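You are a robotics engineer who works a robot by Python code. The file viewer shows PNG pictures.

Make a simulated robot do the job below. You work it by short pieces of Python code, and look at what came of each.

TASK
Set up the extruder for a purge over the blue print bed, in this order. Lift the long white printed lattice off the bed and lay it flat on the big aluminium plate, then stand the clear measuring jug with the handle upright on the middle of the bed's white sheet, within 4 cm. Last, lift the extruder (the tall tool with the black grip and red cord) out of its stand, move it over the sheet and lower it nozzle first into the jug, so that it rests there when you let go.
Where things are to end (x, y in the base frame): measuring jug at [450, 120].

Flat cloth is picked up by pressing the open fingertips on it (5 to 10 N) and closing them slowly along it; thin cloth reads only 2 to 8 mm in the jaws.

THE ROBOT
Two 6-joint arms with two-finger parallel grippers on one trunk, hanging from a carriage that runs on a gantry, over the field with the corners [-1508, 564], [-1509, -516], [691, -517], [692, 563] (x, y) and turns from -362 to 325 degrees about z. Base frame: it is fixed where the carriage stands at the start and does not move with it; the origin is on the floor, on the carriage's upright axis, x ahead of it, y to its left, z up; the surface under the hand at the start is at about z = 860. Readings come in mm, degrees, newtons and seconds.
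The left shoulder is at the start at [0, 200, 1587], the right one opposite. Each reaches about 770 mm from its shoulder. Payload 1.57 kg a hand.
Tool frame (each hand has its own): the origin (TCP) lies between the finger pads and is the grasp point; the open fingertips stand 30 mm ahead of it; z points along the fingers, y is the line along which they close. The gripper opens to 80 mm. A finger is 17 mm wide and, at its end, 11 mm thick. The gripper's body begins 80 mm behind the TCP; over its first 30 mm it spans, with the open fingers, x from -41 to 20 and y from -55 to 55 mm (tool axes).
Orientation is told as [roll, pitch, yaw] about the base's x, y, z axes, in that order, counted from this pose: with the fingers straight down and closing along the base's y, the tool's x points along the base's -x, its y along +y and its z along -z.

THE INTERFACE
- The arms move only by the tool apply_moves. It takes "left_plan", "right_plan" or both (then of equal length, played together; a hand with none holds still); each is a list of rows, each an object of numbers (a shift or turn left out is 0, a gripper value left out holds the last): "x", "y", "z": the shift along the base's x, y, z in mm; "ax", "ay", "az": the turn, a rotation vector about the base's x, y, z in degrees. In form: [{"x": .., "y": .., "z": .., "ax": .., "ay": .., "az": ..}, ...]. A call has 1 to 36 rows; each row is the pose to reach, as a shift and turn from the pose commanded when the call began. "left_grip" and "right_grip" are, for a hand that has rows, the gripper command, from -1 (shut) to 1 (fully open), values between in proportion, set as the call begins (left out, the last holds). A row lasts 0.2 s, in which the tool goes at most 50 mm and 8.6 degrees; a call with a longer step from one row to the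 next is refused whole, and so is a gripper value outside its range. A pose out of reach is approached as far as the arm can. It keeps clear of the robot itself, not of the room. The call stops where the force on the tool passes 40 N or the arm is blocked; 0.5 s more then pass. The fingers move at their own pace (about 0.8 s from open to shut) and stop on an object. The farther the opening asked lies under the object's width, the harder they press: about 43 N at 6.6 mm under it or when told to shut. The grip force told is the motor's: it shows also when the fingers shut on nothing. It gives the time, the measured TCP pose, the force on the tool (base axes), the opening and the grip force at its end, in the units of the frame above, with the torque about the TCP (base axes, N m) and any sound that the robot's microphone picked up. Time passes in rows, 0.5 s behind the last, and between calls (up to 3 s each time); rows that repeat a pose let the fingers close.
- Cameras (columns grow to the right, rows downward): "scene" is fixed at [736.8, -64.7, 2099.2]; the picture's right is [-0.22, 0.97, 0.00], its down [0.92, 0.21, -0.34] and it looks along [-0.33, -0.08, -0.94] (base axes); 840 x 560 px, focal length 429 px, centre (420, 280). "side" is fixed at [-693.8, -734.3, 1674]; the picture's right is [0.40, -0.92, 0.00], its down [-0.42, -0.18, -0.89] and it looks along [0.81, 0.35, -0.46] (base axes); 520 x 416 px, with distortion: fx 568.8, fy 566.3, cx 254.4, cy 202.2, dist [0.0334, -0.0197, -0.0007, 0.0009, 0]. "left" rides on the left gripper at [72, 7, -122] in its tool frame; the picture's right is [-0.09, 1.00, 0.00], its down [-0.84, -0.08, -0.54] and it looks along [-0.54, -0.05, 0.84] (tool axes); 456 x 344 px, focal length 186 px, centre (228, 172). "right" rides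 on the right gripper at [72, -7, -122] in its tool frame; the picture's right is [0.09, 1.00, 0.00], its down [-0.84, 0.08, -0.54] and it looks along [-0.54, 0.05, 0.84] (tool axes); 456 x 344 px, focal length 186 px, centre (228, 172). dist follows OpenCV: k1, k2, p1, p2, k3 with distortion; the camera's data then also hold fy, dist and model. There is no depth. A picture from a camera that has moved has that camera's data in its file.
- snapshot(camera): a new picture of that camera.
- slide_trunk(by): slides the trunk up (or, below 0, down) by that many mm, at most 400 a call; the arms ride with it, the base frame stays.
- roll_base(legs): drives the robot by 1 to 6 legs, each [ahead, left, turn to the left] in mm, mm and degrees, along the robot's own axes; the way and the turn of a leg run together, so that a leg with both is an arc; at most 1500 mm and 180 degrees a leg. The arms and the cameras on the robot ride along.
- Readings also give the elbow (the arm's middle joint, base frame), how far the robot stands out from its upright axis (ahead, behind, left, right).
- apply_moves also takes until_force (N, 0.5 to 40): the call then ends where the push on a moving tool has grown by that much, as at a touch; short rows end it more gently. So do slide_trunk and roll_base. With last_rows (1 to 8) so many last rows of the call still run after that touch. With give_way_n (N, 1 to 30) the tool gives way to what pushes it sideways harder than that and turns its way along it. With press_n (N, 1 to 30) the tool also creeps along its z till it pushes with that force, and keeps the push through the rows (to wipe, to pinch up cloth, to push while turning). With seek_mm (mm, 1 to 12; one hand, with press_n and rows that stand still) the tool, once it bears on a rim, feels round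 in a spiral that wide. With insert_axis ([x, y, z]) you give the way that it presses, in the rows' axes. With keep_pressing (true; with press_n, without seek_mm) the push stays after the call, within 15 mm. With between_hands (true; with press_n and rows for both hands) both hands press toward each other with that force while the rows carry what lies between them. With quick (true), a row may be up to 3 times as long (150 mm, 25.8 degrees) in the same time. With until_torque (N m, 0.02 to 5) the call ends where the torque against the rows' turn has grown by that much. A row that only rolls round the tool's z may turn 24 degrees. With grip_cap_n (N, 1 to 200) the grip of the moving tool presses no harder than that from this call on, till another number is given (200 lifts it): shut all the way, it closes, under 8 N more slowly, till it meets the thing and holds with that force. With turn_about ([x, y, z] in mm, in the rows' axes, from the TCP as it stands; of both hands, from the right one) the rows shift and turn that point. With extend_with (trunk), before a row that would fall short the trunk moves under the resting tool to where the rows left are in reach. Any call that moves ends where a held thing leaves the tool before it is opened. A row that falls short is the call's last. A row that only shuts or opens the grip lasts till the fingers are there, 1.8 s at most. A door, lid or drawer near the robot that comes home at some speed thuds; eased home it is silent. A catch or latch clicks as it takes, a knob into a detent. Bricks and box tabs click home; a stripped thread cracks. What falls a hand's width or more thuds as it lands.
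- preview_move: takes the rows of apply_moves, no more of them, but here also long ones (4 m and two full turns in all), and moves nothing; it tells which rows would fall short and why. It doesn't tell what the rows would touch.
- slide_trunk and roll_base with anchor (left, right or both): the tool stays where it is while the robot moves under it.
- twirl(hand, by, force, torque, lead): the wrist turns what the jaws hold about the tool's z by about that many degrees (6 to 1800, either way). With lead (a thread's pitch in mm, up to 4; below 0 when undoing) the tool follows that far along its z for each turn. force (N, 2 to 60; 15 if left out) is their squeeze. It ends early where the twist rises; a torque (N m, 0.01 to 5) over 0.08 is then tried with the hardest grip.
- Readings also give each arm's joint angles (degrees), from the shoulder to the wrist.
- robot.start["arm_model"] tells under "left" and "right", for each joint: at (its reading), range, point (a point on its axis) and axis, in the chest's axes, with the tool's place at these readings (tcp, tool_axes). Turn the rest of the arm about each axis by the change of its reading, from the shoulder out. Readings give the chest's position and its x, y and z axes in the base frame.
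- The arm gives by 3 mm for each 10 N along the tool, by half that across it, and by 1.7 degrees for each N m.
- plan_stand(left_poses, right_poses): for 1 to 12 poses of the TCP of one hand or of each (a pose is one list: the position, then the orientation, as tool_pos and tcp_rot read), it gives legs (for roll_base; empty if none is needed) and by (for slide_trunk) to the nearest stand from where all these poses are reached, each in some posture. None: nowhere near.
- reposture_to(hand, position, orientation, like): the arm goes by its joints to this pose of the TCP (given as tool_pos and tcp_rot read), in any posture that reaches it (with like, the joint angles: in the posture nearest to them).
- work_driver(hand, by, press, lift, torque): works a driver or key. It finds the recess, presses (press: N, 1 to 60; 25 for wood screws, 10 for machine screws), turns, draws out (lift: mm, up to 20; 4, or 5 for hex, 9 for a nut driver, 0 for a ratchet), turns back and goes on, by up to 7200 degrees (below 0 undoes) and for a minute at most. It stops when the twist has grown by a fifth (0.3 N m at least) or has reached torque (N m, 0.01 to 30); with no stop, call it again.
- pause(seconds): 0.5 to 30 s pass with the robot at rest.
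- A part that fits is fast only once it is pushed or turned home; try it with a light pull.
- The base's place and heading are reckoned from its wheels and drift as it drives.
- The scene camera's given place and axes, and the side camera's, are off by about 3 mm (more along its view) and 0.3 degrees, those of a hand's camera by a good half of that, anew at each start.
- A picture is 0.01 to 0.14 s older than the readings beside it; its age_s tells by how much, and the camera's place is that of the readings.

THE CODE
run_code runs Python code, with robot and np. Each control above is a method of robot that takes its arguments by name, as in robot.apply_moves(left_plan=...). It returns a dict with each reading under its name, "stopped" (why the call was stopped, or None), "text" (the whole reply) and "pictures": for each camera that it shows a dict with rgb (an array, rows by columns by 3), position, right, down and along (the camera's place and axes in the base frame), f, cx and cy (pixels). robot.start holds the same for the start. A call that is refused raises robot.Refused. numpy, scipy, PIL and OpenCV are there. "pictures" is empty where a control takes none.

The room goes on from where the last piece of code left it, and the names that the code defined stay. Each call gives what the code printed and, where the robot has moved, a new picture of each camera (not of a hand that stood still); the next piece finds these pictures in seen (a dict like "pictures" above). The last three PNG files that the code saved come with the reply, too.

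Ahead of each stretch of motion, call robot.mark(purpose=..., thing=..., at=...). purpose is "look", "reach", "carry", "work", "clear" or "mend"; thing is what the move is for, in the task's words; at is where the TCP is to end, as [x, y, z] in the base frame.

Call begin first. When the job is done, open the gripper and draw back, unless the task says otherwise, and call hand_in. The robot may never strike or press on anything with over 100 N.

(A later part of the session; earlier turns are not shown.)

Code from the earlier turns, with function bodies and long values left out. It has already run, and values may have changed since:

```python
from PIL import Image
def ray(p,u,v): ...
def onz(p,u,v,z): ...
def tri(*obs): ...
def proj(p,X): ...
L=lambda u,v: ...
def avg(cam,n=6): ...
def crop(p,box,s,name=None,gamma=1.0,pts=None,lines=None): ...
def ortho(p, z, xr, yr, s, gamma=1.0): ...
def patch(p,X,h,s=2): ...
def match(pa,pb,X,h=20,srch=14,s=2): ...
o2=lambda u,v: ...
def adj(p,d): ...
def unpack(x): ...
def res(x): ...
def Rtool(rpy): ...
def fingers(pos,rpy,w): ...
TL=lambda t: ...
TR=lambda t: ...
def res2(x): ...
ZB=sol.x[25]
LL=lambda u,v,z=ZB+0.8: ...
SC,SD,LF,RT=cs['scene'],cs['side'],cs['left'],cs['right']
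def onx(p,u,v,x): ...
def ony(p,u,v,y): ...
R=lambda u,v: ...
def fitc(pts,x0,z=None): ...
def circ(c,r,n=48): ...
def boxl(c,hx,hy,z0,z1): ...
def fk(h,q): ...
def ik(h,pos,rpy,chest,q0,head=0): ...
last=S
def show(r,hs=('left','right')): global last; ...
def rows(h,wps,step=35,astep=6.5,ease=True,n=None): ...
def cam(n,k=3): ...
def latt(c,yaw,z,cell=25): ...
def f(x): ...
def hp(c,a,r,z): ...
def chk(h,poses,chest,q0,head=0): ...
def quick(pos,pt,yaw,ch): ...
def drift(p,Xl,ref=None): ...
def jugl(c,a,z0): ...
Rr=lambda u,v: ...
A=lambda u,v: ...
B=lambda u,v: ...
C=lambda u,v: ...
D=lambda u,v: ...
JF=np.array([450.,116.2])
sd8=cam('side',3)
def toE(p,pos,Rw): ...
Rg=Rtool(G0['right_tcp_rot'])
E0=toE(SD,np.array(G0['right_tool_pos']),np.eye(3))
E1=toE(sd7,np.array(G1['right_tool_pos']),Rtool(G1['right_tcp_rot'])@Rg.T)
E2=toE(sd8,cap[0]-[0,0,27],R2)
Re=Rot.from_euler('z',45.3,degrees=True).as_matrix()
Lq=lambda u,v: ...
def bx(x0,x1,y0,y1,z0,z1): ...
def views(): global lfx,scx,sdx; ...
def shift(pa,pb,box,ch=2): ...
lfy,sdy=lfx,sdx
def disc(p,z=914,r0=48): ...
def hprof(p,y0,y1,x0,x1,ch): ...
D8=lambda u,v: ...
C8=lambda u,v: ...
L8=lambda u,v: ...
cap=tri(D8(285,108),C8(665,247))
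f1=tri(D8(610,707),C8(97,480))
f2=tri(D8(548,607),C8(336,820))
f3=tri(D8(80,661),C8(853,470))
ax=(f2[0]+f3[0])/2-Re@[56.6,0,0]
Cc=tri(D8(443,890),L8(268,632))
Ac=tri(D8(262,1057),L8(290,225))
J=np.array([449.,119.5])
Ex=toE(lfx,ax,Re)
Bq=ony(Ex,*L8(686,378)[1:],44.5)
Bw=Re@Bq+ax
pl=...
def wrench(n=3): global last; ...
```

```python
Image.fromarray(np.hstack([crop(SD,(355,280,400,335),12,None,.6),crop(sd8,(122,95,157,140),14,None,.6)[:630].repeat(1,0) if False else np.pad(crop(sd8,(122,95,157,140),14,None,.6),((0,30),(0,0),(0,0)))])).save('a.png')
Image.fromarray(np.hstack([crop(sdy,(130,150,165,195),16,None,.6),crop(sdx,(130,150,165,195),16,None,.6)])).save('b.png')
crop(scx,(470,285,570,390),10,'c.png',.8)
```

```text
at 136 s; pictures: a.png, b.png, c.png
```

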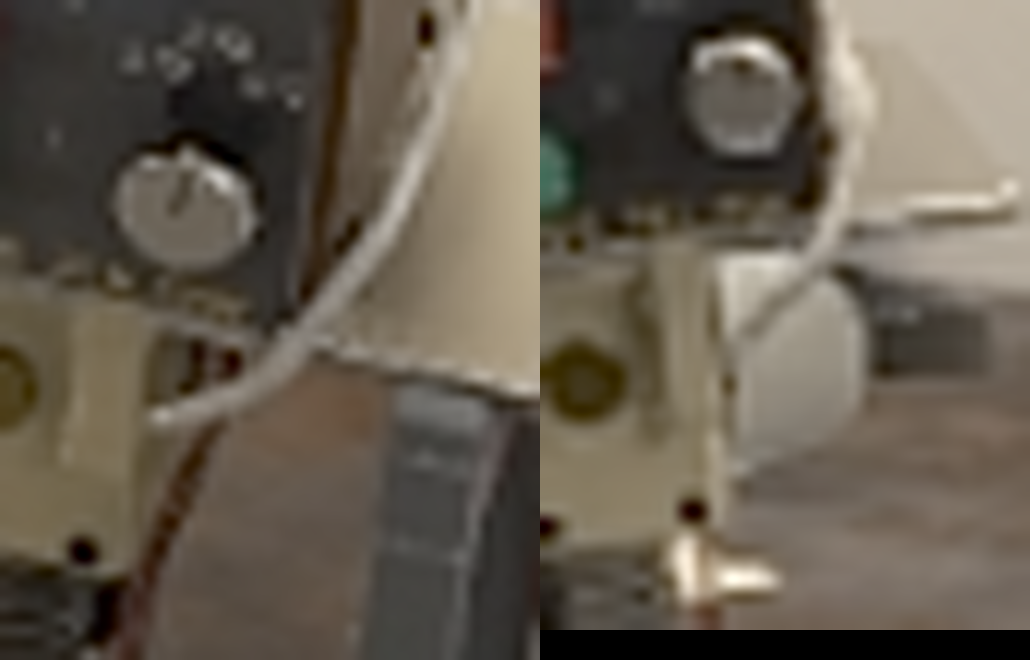

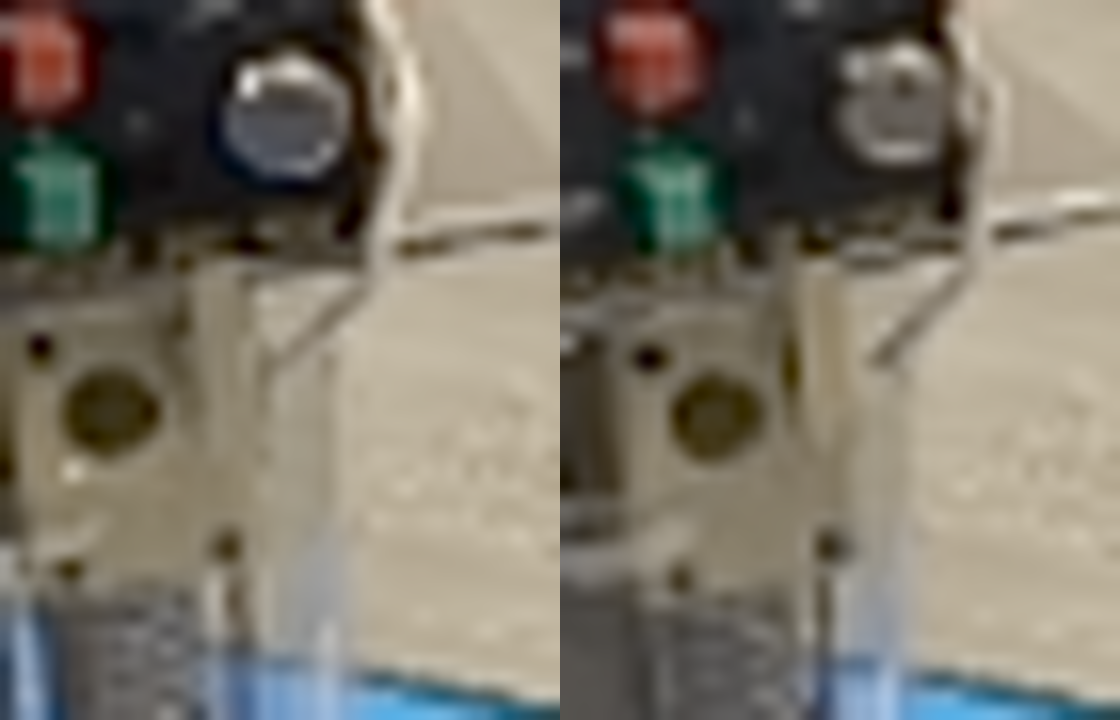

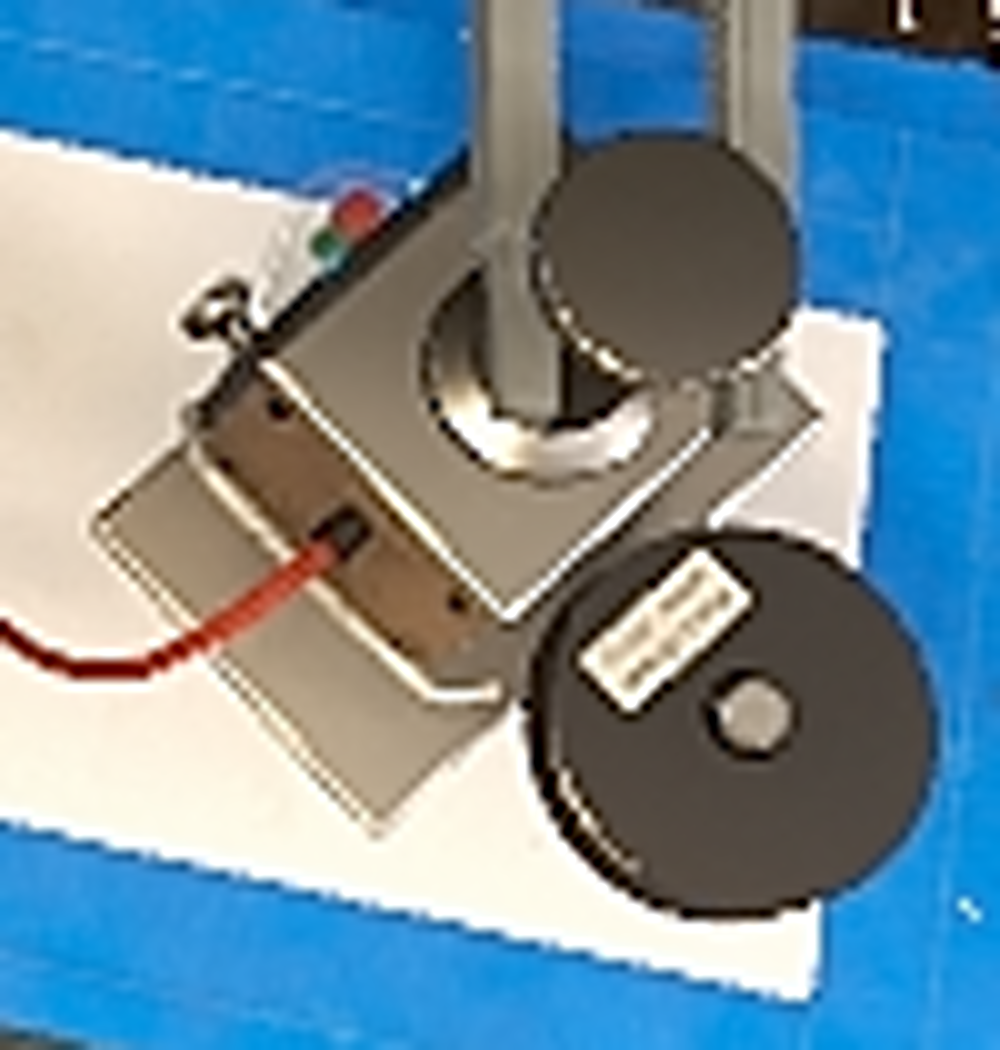

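```python
e0=lambda u,v:(E0,355+u/12,280+v/12);e2=lambda u,v:(E2,122+(u-540)/14,95+v/14);e1=lambda u,v:(E1,345+u/14,175+v/14)
print('fil end',tri(e0(160,420),e1(600,297),e2(742,345)))
c2=np.array([(742,345),(785,295),(825,250),(845,190),(850,130)]);t=np.linspace(0,4,81);c2=np.c_[np.interp(t,range(5),c2[:,0]),np.interp(t,range(5),c2[:,1])]
for q in [(220,402),(265,378),(300,340),(350,275)]:
    b=min((tri(e0(*q),e2(*p)) for p in c2),key=lambda r:sum(r[1]));print(q,b)
print('screw',tri(e0(83,550),e1(508,477),e2(693,510)))
print('block corner',tri(e0(105,582),e1(535,512),e2(720,535)))
print('lever bottom',tri(e0(118,465),e1(555,368),e2(708,440)))
print('boss',tri(e1(400,285),e2(586,378)))
```

```text
fil end (array([ -46.5,  -25.1, -189.9]), [1.2, 1.2, 0.7])
(220, 402) (array([ -45.3,  -32.7, -183.5]), [0.0, 0.0])
(265, 378) (array([ -40.4,  -38. , -180.9]), [0.0, 0.0])
(300, 340) (array([   1.2,  -36.6, -204.2]), [0.0, 0.0])
(350, 275) (array([ -41.5,  -48.5, -158. ]), [0.0, 0.0])
screw (array([ -41. ,  -14.9, -221.7]), [0.9, 1.0, 0.4])
block corner (array([ -41.2,  -19. , -226.5]), [1.2, 0.7, 0.5])
lever bottom (array([ -35.3,  -18.8, -209. ]), [1.9, 0.8, 2.0])
boss (array([ -44.3,    1.4, -194. ]), [0.9, 0.9])
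at 136 s; pictures: none, as the robot has not moved
```

```python
robot.mark(purpose='work',thing='extruder',at=[461,130,1235])
pl=[dict(z=2),dict(z=4),dict(z=6,ax=-.7,y=.3),dict(z=6,ax=-1.6,y=.8),dict(z=6,ax=-2.5,y=1.3),dict(z=6,ax=-3.4,y=1.8),dict(z=6,ax=-4.2,y=2.4)]
show(robot.apply_moves(right_plan=pl,turn_about=[-6,-46,-226]),['right'])
sdz=cam('side',2);crop(sdz,(90,100,170,235),9,'c.png',.6,lines=jugl(JF,38,ZB)[:2])
show(robot.apply_moves(right_plan=[dict(z=-z) for z in np.arange(1,18,1)],until_force=6),['right'])
wrench(2)
views()
```

```text
stopped: None t 137.8 base [-81.9, 119.8, 0.6] chest [-80.0, 119.5, 1581.1]
right [459.4, 130.6, 1246.1] [-71.6, -85.8, 80.0] F [-0.9, 0.0, -12.1] T [0.01, -0.04, -0.04] w 34.4 43.2 q [-28.7, 19.5, 0.0, 65.5, -99.8, -20.9, 97.0]
  > right joints allow a turn about the tool's z of: [70.0, -270.0]
stopped: stopped in row 7 (right hand): the force on the tool changed by as much as was asked; the commanded pose now lies on the row's line, as far along as the tool got t 139.7 base [-81.9, 119.8, 0.6] chest [-80.0, 119.5, 1581.0]
right [461.4, 130.2, 1242.6] [-69.3, -85.7, 77.8] F [-0.9, 0.2, -13.6] T [0.07, -0.01, 0.01] w 34.4 43.5 q [-28.6, 19.9, 0.0, 64.1, -101.6, -21.1, 98.9]
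  > right joints allow a turn about the tool's z of: [70.0, -270.0]
  > stopped in row 7 (right hand): the force on the tool changed by as much as was asked; the commanded pose now lies on the row's line, as far along as the tool got
pos [460.9, 129.4, 1242.1] lean deg [0.5 4.3] yaw 8.8 F [ -0.16  -0.42 -12.84] T [-0.005 -0.04   0.   ]
at 141 s; pictures: scene, right, side, c.png, a.png, b.png
```

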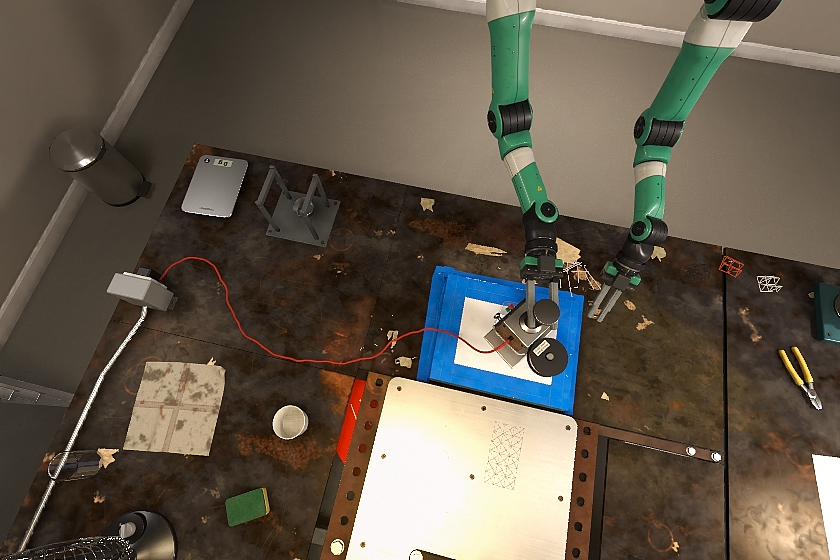

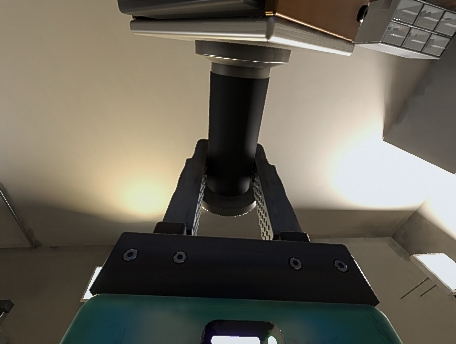

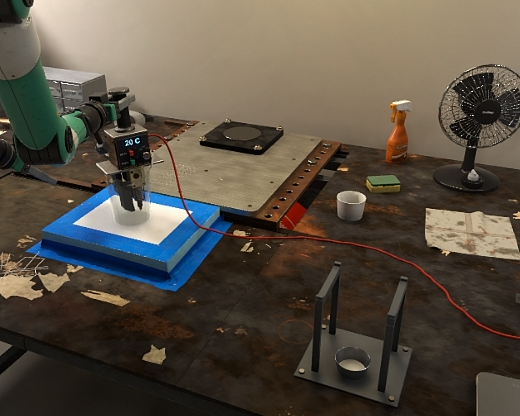

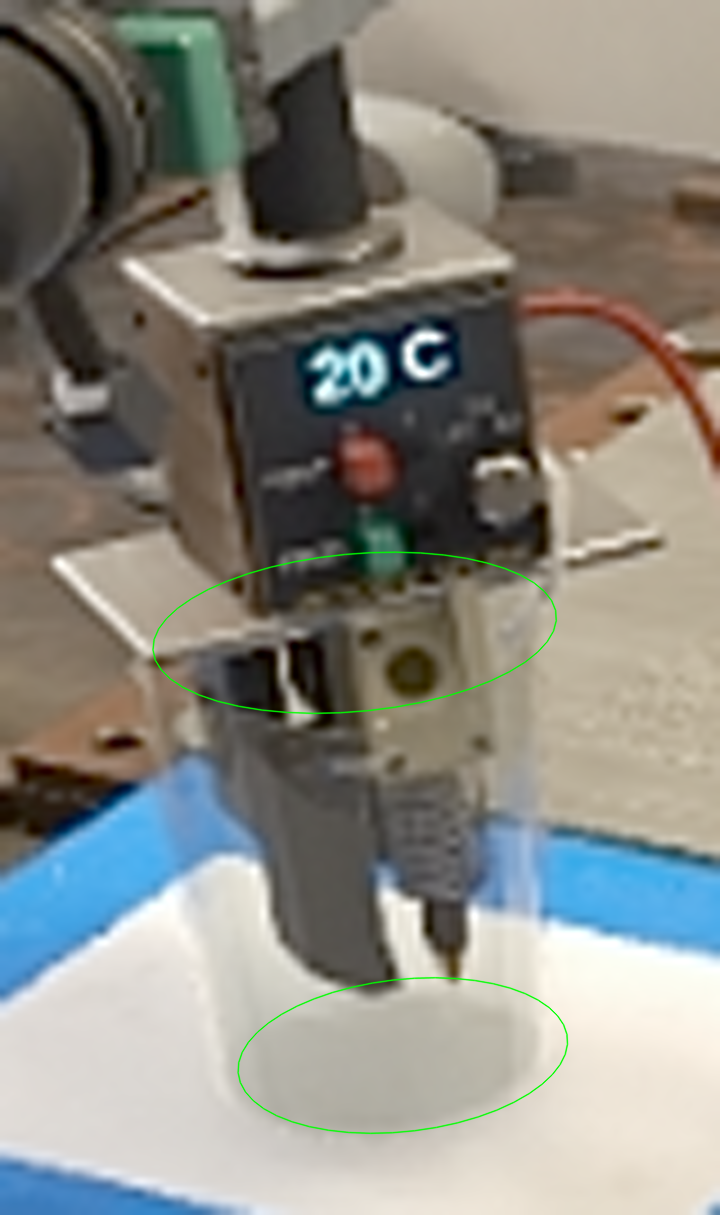

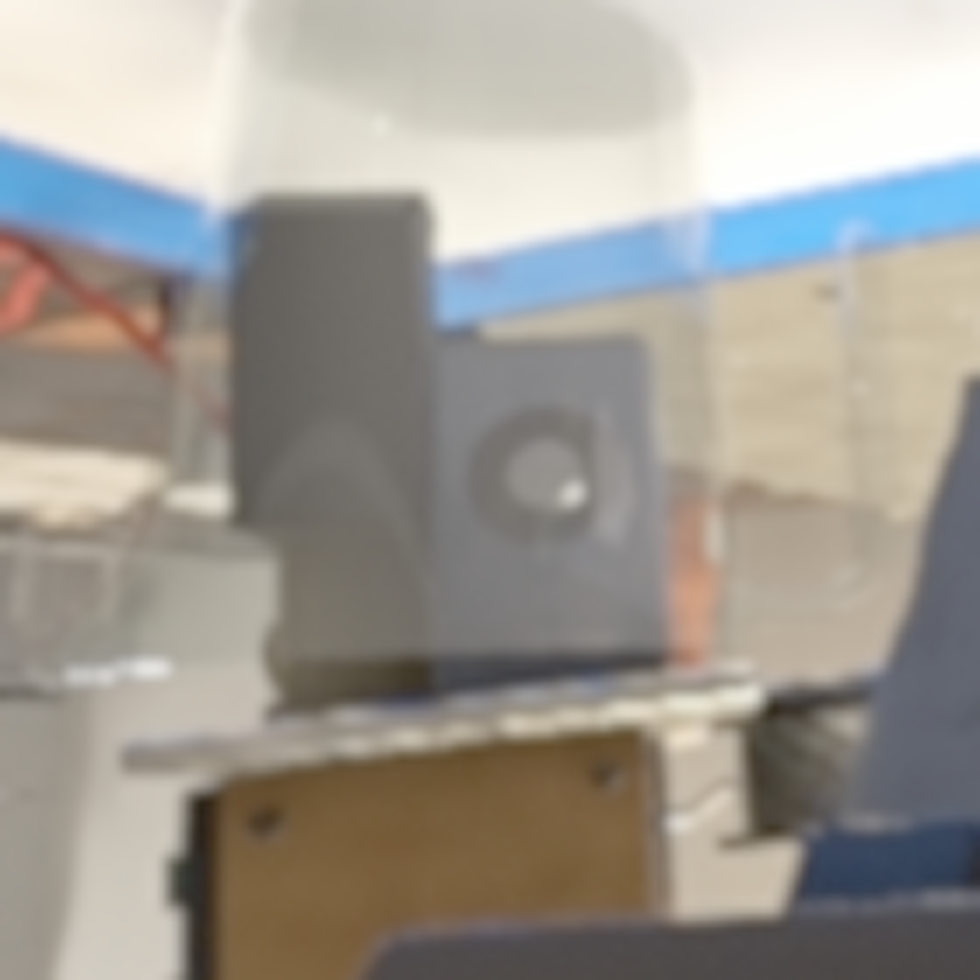

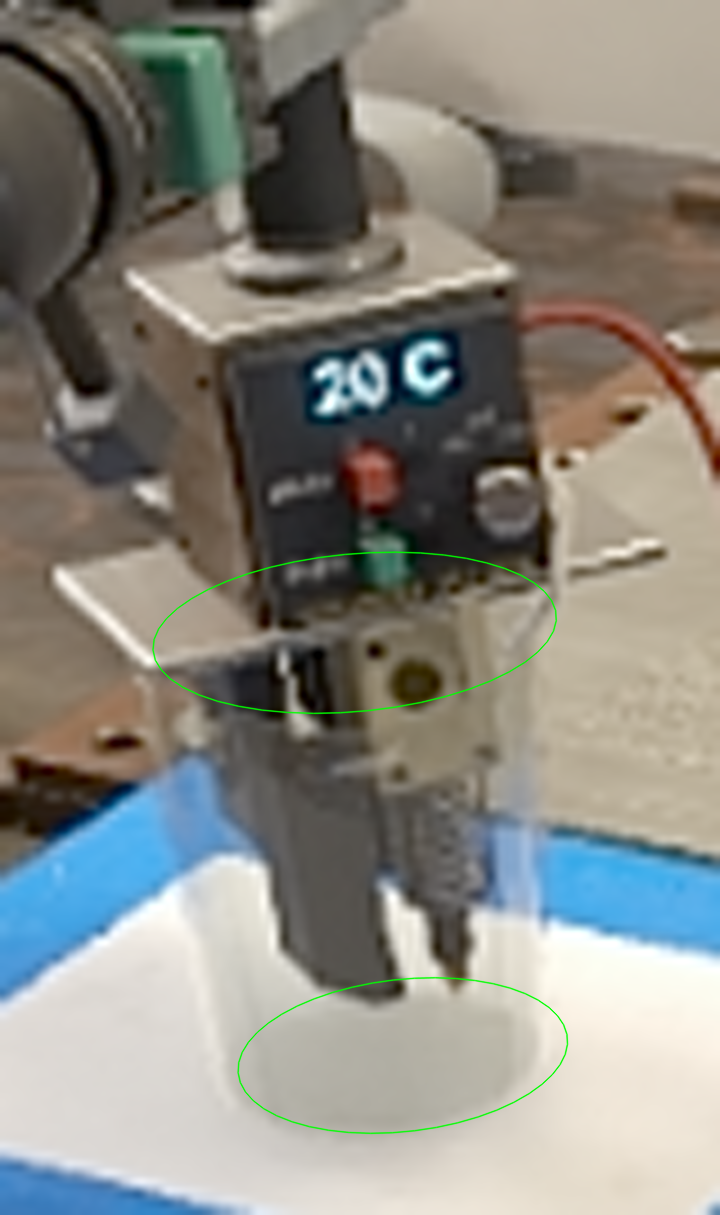

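```python
def Cpt():
    Rw=Rtool(last['right_tcp_rot'])@Rg.T
    return Rw@np.array([-41,-20,-226.5]),Rw@np.array([41,44.5,-250])
c,b=Cpt();print(c+last['right_tool_pos'],b+last['right_tool_pos'])
pl=[dict(z=.7,ax=-2.6*a,y=.8*a) for a in (.3,.65,1)]
show(robot.apply_moves(right_plan=pl,turn_about=[float(v) for v in c]),['right'])
show(robot.apply_moves(right_plan=[dict(z=-z) for z in (1,2,3,3.5)]),['right'])
wrench(2)
c,b=Cpt();print(c+last['right_tool_pos'],b+last['right_tool_pos'])
views()
```

```text
[ 450.80242523   68.06630599 1019.57030094] [446.36774017 170.32114352 988.573821  ]
stopped: None t 141.8 base [-81.9, 119.8, 0.6] chest [-79.6, 119.4, 1581.3]
right [463.0, 141.9, 1239.9] [-76.1, -82.9, 84.6] F [-0.9, -1.0, -1.7] T [-0.25, 0.16, -0.05] w 34.4 42.9 q [-30.2, 21.6, 0.0, 61.0, -103.6, -22.6, 98.5]
  > right joints allow a turn about the tool's z of: [70.0, -270.0]
stopped: None t 142.9 base [-81.9, 119.8, 0.6] chest [-79.5, 119.4, 1581.1]
right [461.6, 139.3, 1239.7] [-78.6, -83.2, 87.3] F [-0.3, -2.1, 2.5] T [-0.11, 0.05, -0.02] w 34.4 43.2 q [-30.0, 21.3, 0.0, 61.1, -105.0, -22.7, 100.0]
  > right joints allow a turn about the tool's z of: [70.0, -270.0]
pos [461.5, 139.3, 1239.7] lean deg [0.3 6.9] yaw 8.4 F [-0.82 -1.6   2.68] T [-0.105  0.005 -0.03 ]
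  bears at (rel TCP, z=-230): [14. 23.]
[ 452.09753549   67.8734981  1020.17073432] [448.308536   168.61901739 984.49884307]
at 144 s; pictures: scene, right, side, a.png, b.png
```

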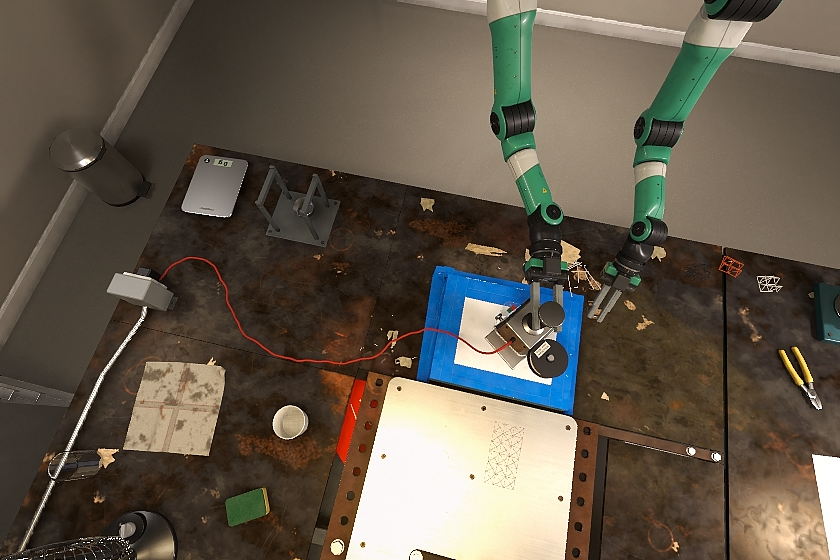

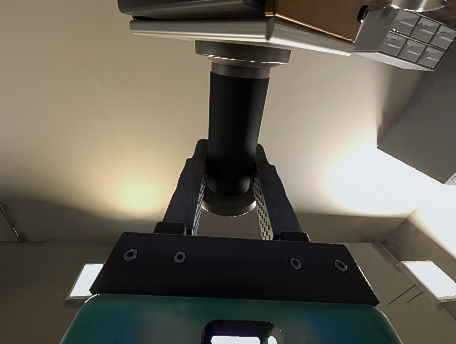

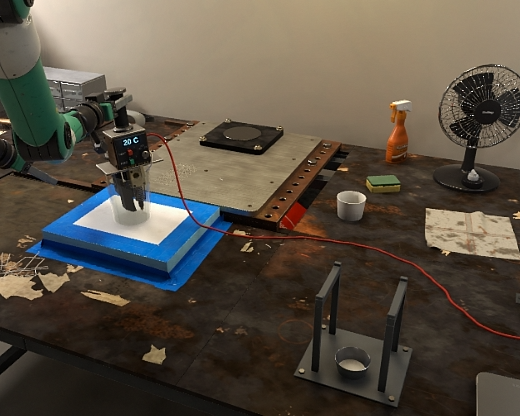

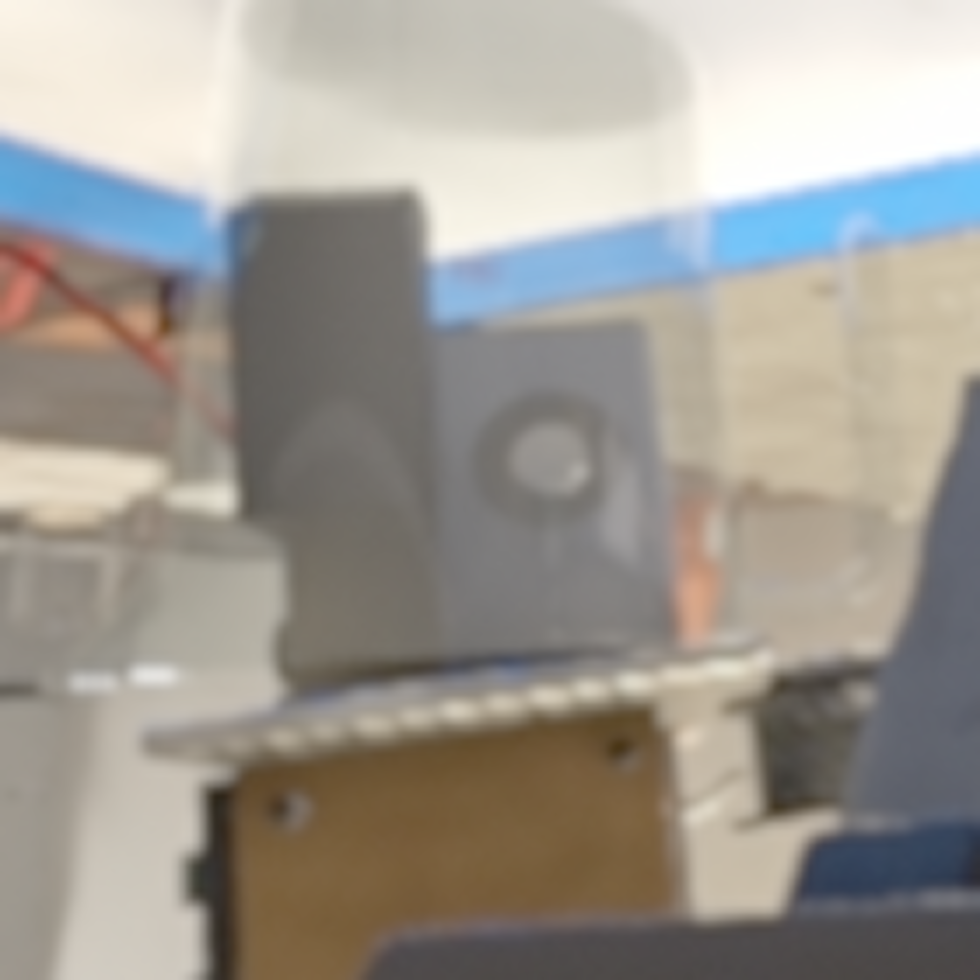

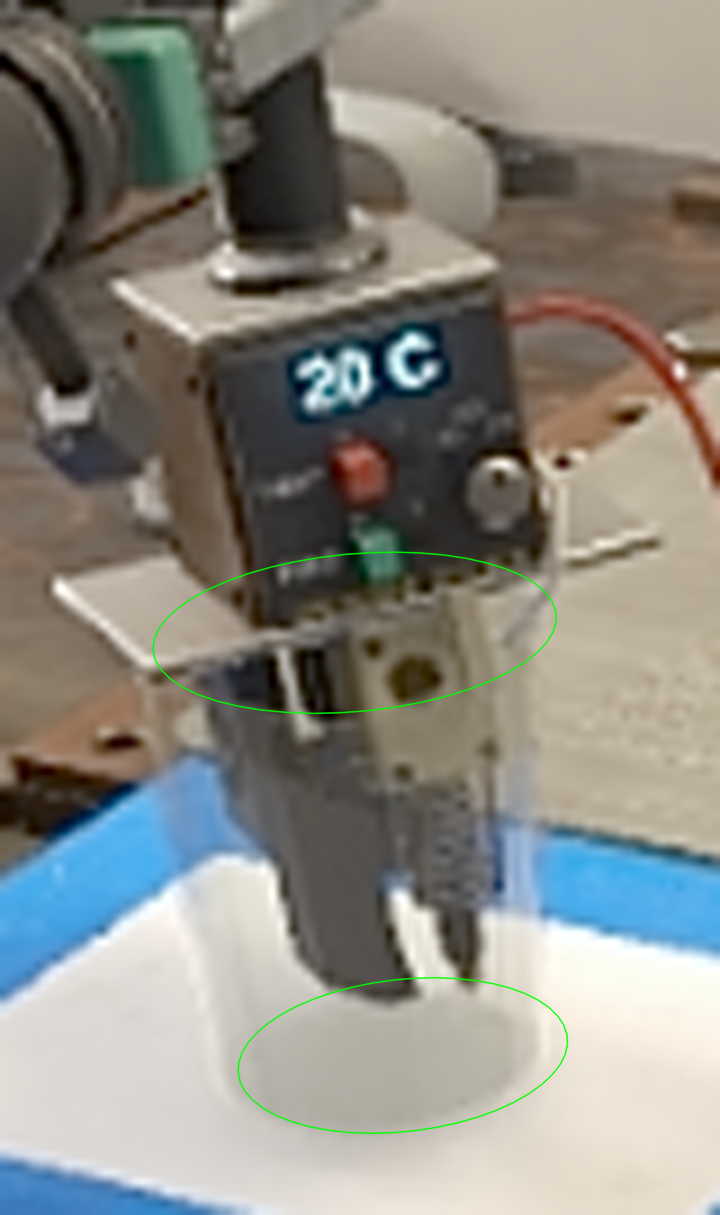

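```python
rb=cam('right',2);sdb=sdx;lfb=lfx;scb=scx
robot.mark(purpose='clear',thing='extruder',at=[345,122,1250])
show(robot.apply_moves(right_plan=[dict(z=.4,y=-.5)]*2,right_grip=0.02),['right'])
ra=cam('right',2)
views()
Image.fromarray(np.hstack([crop(p,(100,0,380,240),2.5,None,.7) for p in (rb,ra)])).save('c.png')
print(shift(sdb,sdx,(112,130,150,170)),shift(scb,scx,(528,342,570,380)))
```

```text
stopped: None t 146.7 base [-81.9, 119.8, 0.6] chest [-80.0, 120.5, 1580.1]
right [460.7, 140.4, 1236.7] [-78.1, -83.3, 86.5] F [-0.5, 0.4, 0.1] T [-0.01, -0.01, -0.01] w 40.3 0.0 q [-30.3, 21.1, 0.0, 60.2, -107.0, -23.2, 102.4]
  > right joints allow a turn about the tool's z of: [70.0, -270.0]
(array([-0.41,  1.37], dtype=float32), 0.9) (array([-0.49, -1.74], dtype=float32), 0.93)
at 147 s; pictures: scene, right, side, a.png, b.png, c.png
```

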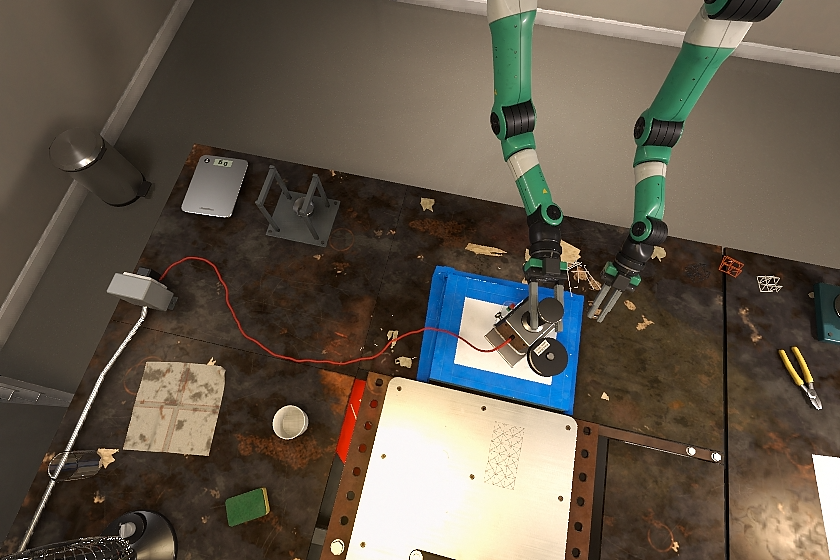

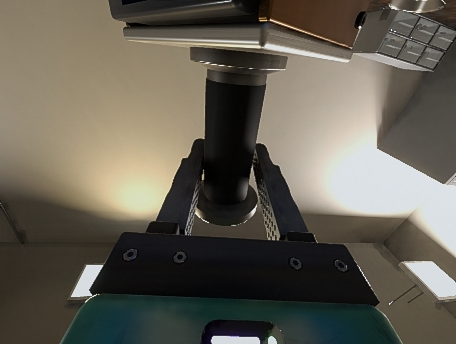

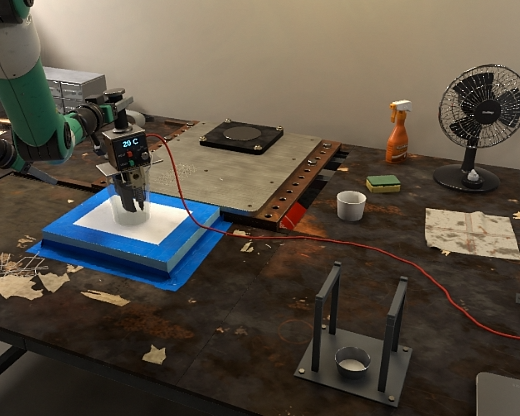

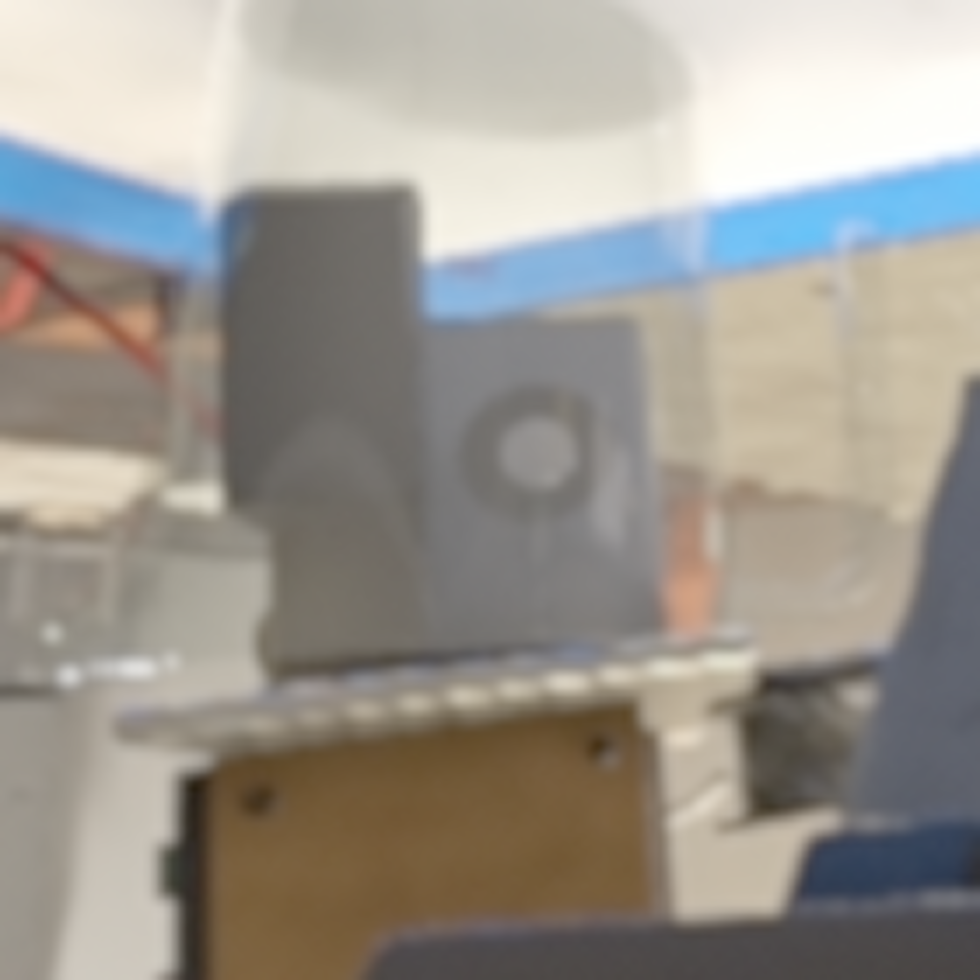

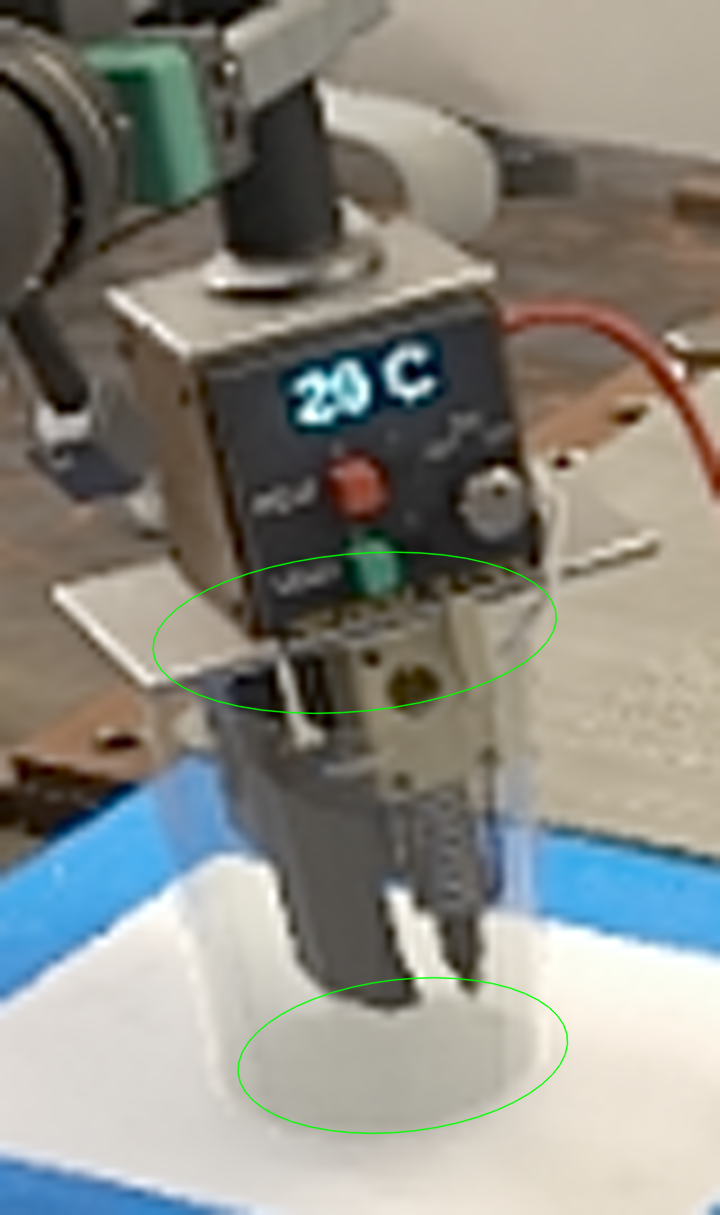

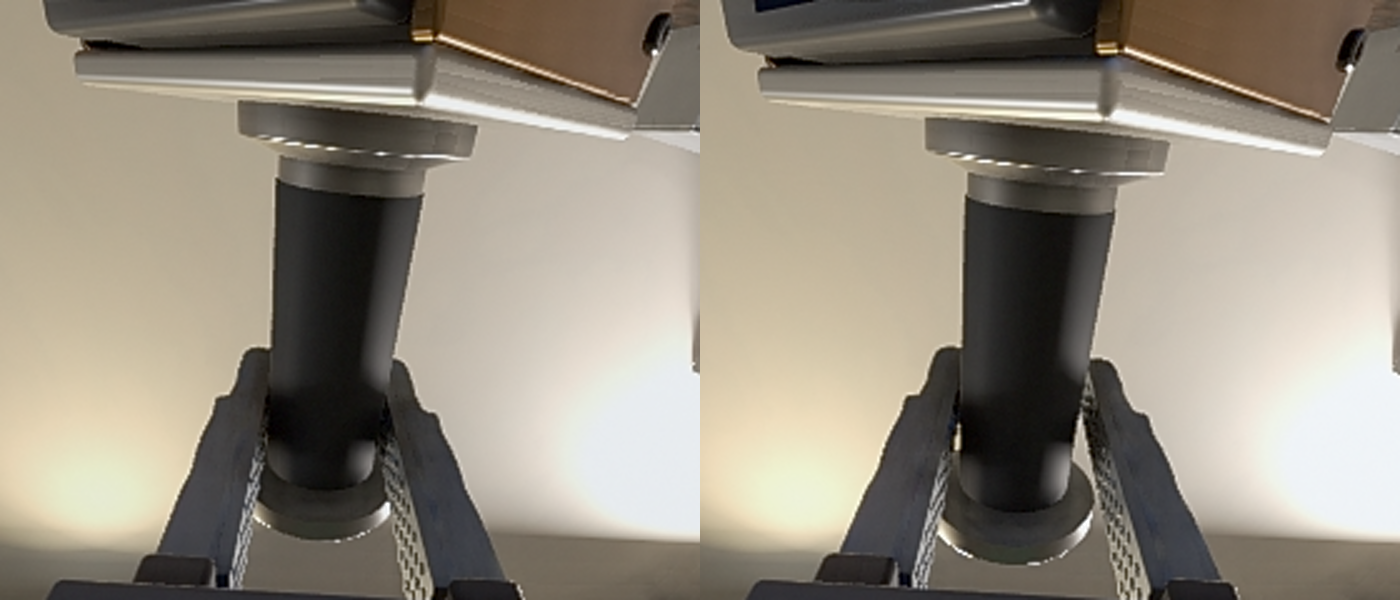

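```python
sdb=sdx;scb=scx
show(robot.apply_moves(right_plan=[{}]*2,right_grip=1),['right'])
rc=cam('right',2)
views()
rd=cam('right',2)
Image.fromarray(np.hstack([crop(p,(100,0,380,240),2.5,None,.7) for p in (ra,rd)])).save('c.png')
print(shift(sdb,sdx,(112,130,150,170)),shift(scb,scx,(528,342,570,380)),shift(ra,rc,(120,5,350,110)),shift(rc,rd,(120,5,350,110)))
```

```text
stopped: None t 147.7 base [-81.9, 119.8, 0.6] chest [-80.0, 120.5, 1580.1]
right [460.6, 140.4, 1236.6] [-78.1, -83.3, 86.5] F [1.1, -0.3, 0.5] T [-0.01, -0.02, 0.02] w 79.9 0.0 q [-30.3, 21.1, 0.0, 60.2, -107.0, -23.2, 102.4]
  > left_mean force: [-0.01, -0.23, 0.04]
  > right_mean force: [0.07, 0.05, 0.24]
  > right joints allow a turn about the tool's z of: [70.0, -270.0]
(array([-0.01, -0.01], dtype=float32), 1.0) (array([-0.,  0.], dtype=float32), 1.0) (array([-1.31,  0.3 ], dtype=float32), 0.99) (array([ 0., -0.], dtype=float32), 1.0)
at 148 s; pictures: scene, right, side, a.png, b.png, c.png
```

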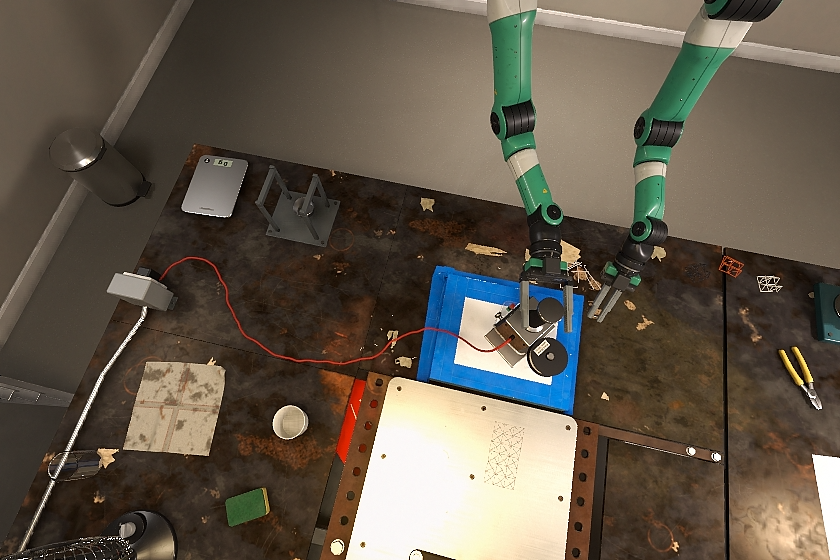

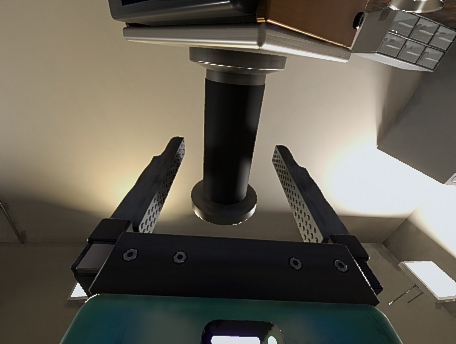

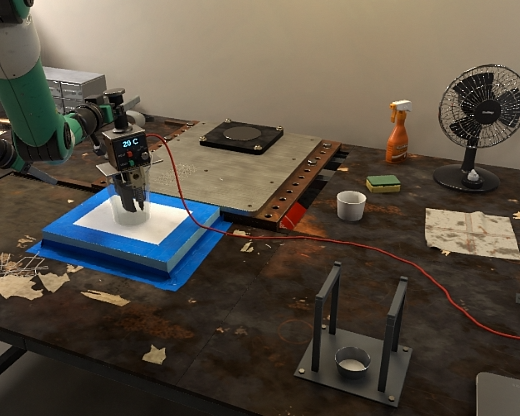

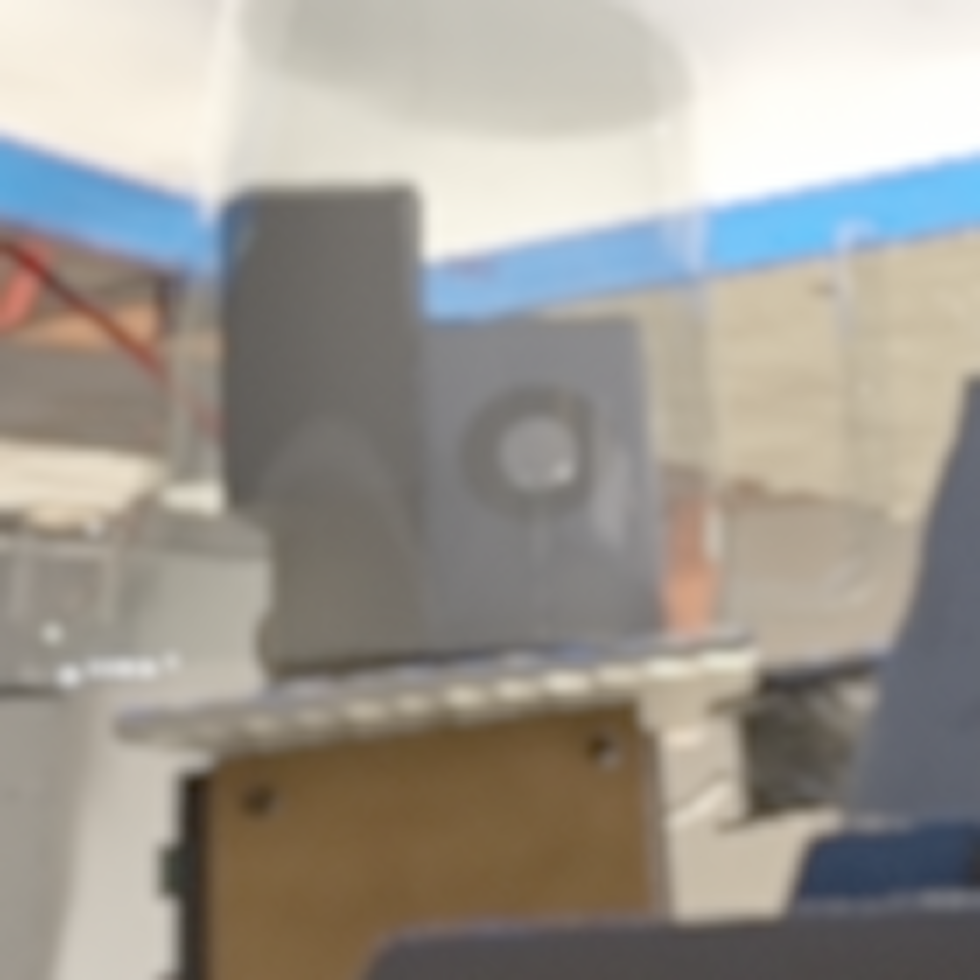

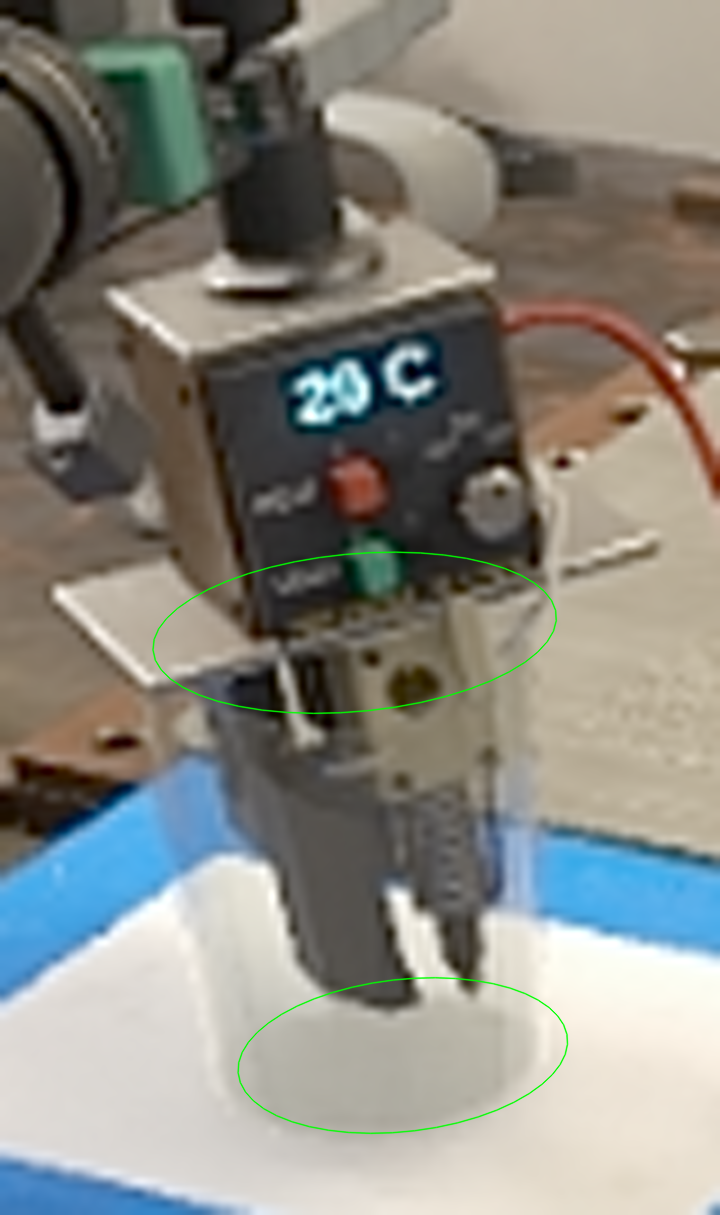

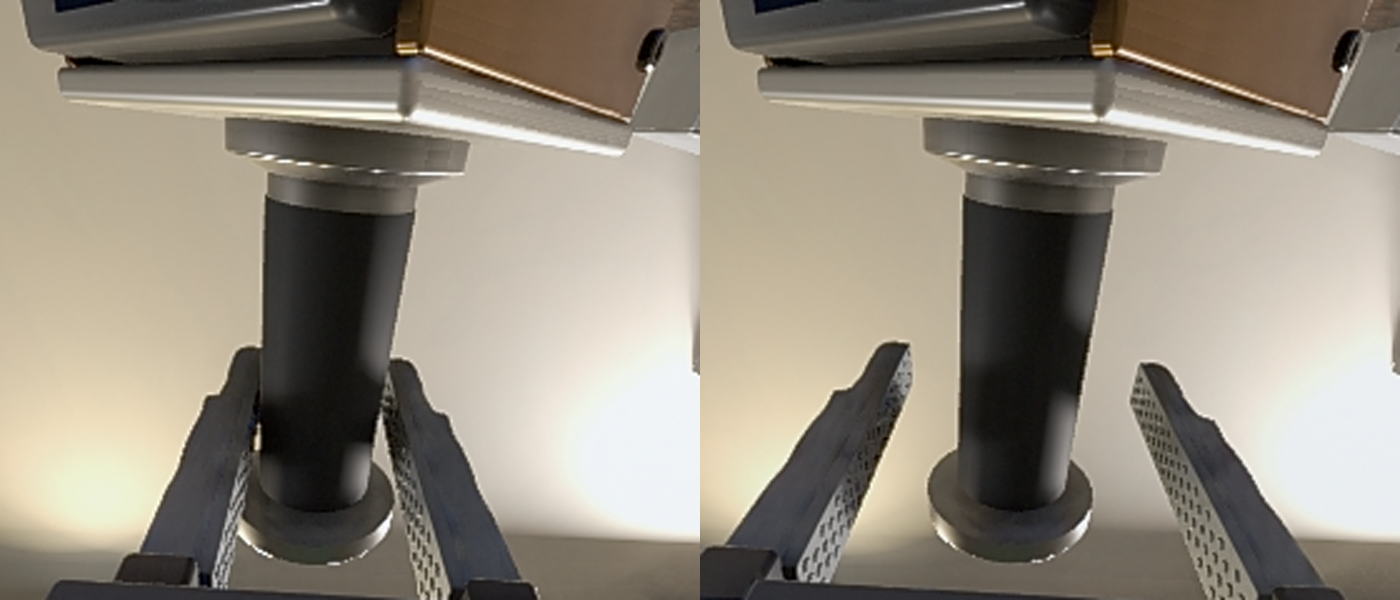

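```python
Rm=Rtool(last['right_tcp_rot']);p0=np.array(last['right_tool_pos'])
e=p0-150*Rm[:,2]
robot.mark(purpose='clear',thing='extruder',at=[float(v) for v in e.round()])
pl=rows('right',[(e,last['right_tcp_rot'])],step=25)
t=robot.preview_move(right_plan=pl)['text'];print(t)
sdb=sdx;scb=scx
if 'every row' in t: show(robot.apply_moves(right_plan=pl,left_plan=[{}]*len(pl),left_grip=1))
robot.pause(seconds=3)
sdx=cam('side',4);scx=cam('scene',4)
print(shift(sdb,sdx,(112,130,150,170)),shift(scb,scx,(528,342,570,380)))
print('jug base',disc(sdx,911.2))
a=ortho(scx,ZB,(0,1000),(-1100,900),0.7,0.8);b=ortho(SC,ZB,(0,1000),(-1100,900),0.7,0.8)
Image.fromarray(np.vstack([b,a])).save('a.png')
crop(sdx,(40,70,240,270),5,'b.png',.8,lines=[circ([450,120,910],50)])
```

```text
every row is in reach
stopped: None t 150.5 base [-81.9, 119.8, 0.6] chest [-80.0, 120.5, 1580.1]
left [348.1, 316.8, 1040.9] [-0.2, -46.0, -13.9] F [-0.2, 0.5, 0.8] T [0.0, -0.02, -0.02] w 79.5 0.1 q [7.2, 3.6, 0.0, 74.0, 26.1, -36.7, -36.7]
right [312.0, 119.6, 1238.7] [-78.1, -83.3, 86.5] F [-0.2, -0.2, 0.2] T [0.0, 0.0, 0.01] w 79.9 0.0 q [-44.0, -6.1, 0.0, 96.7, -86.9, -36.0, 80.6]
  > left joints allow a turn about the tool's z of: [130.0, -210.0]
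  > right joints allow a turn about the tool's z of: [90.0, -250.0]
(array([0.02, 0.01], dtype=float32), 1.0) (array([ 0., -0.], dtype=float32), 1.0)
jug base (array([442.1, 119.1,  47.2]), 46)
at 153 s; pictures: scene, right, left, side, a.png, b.png
```

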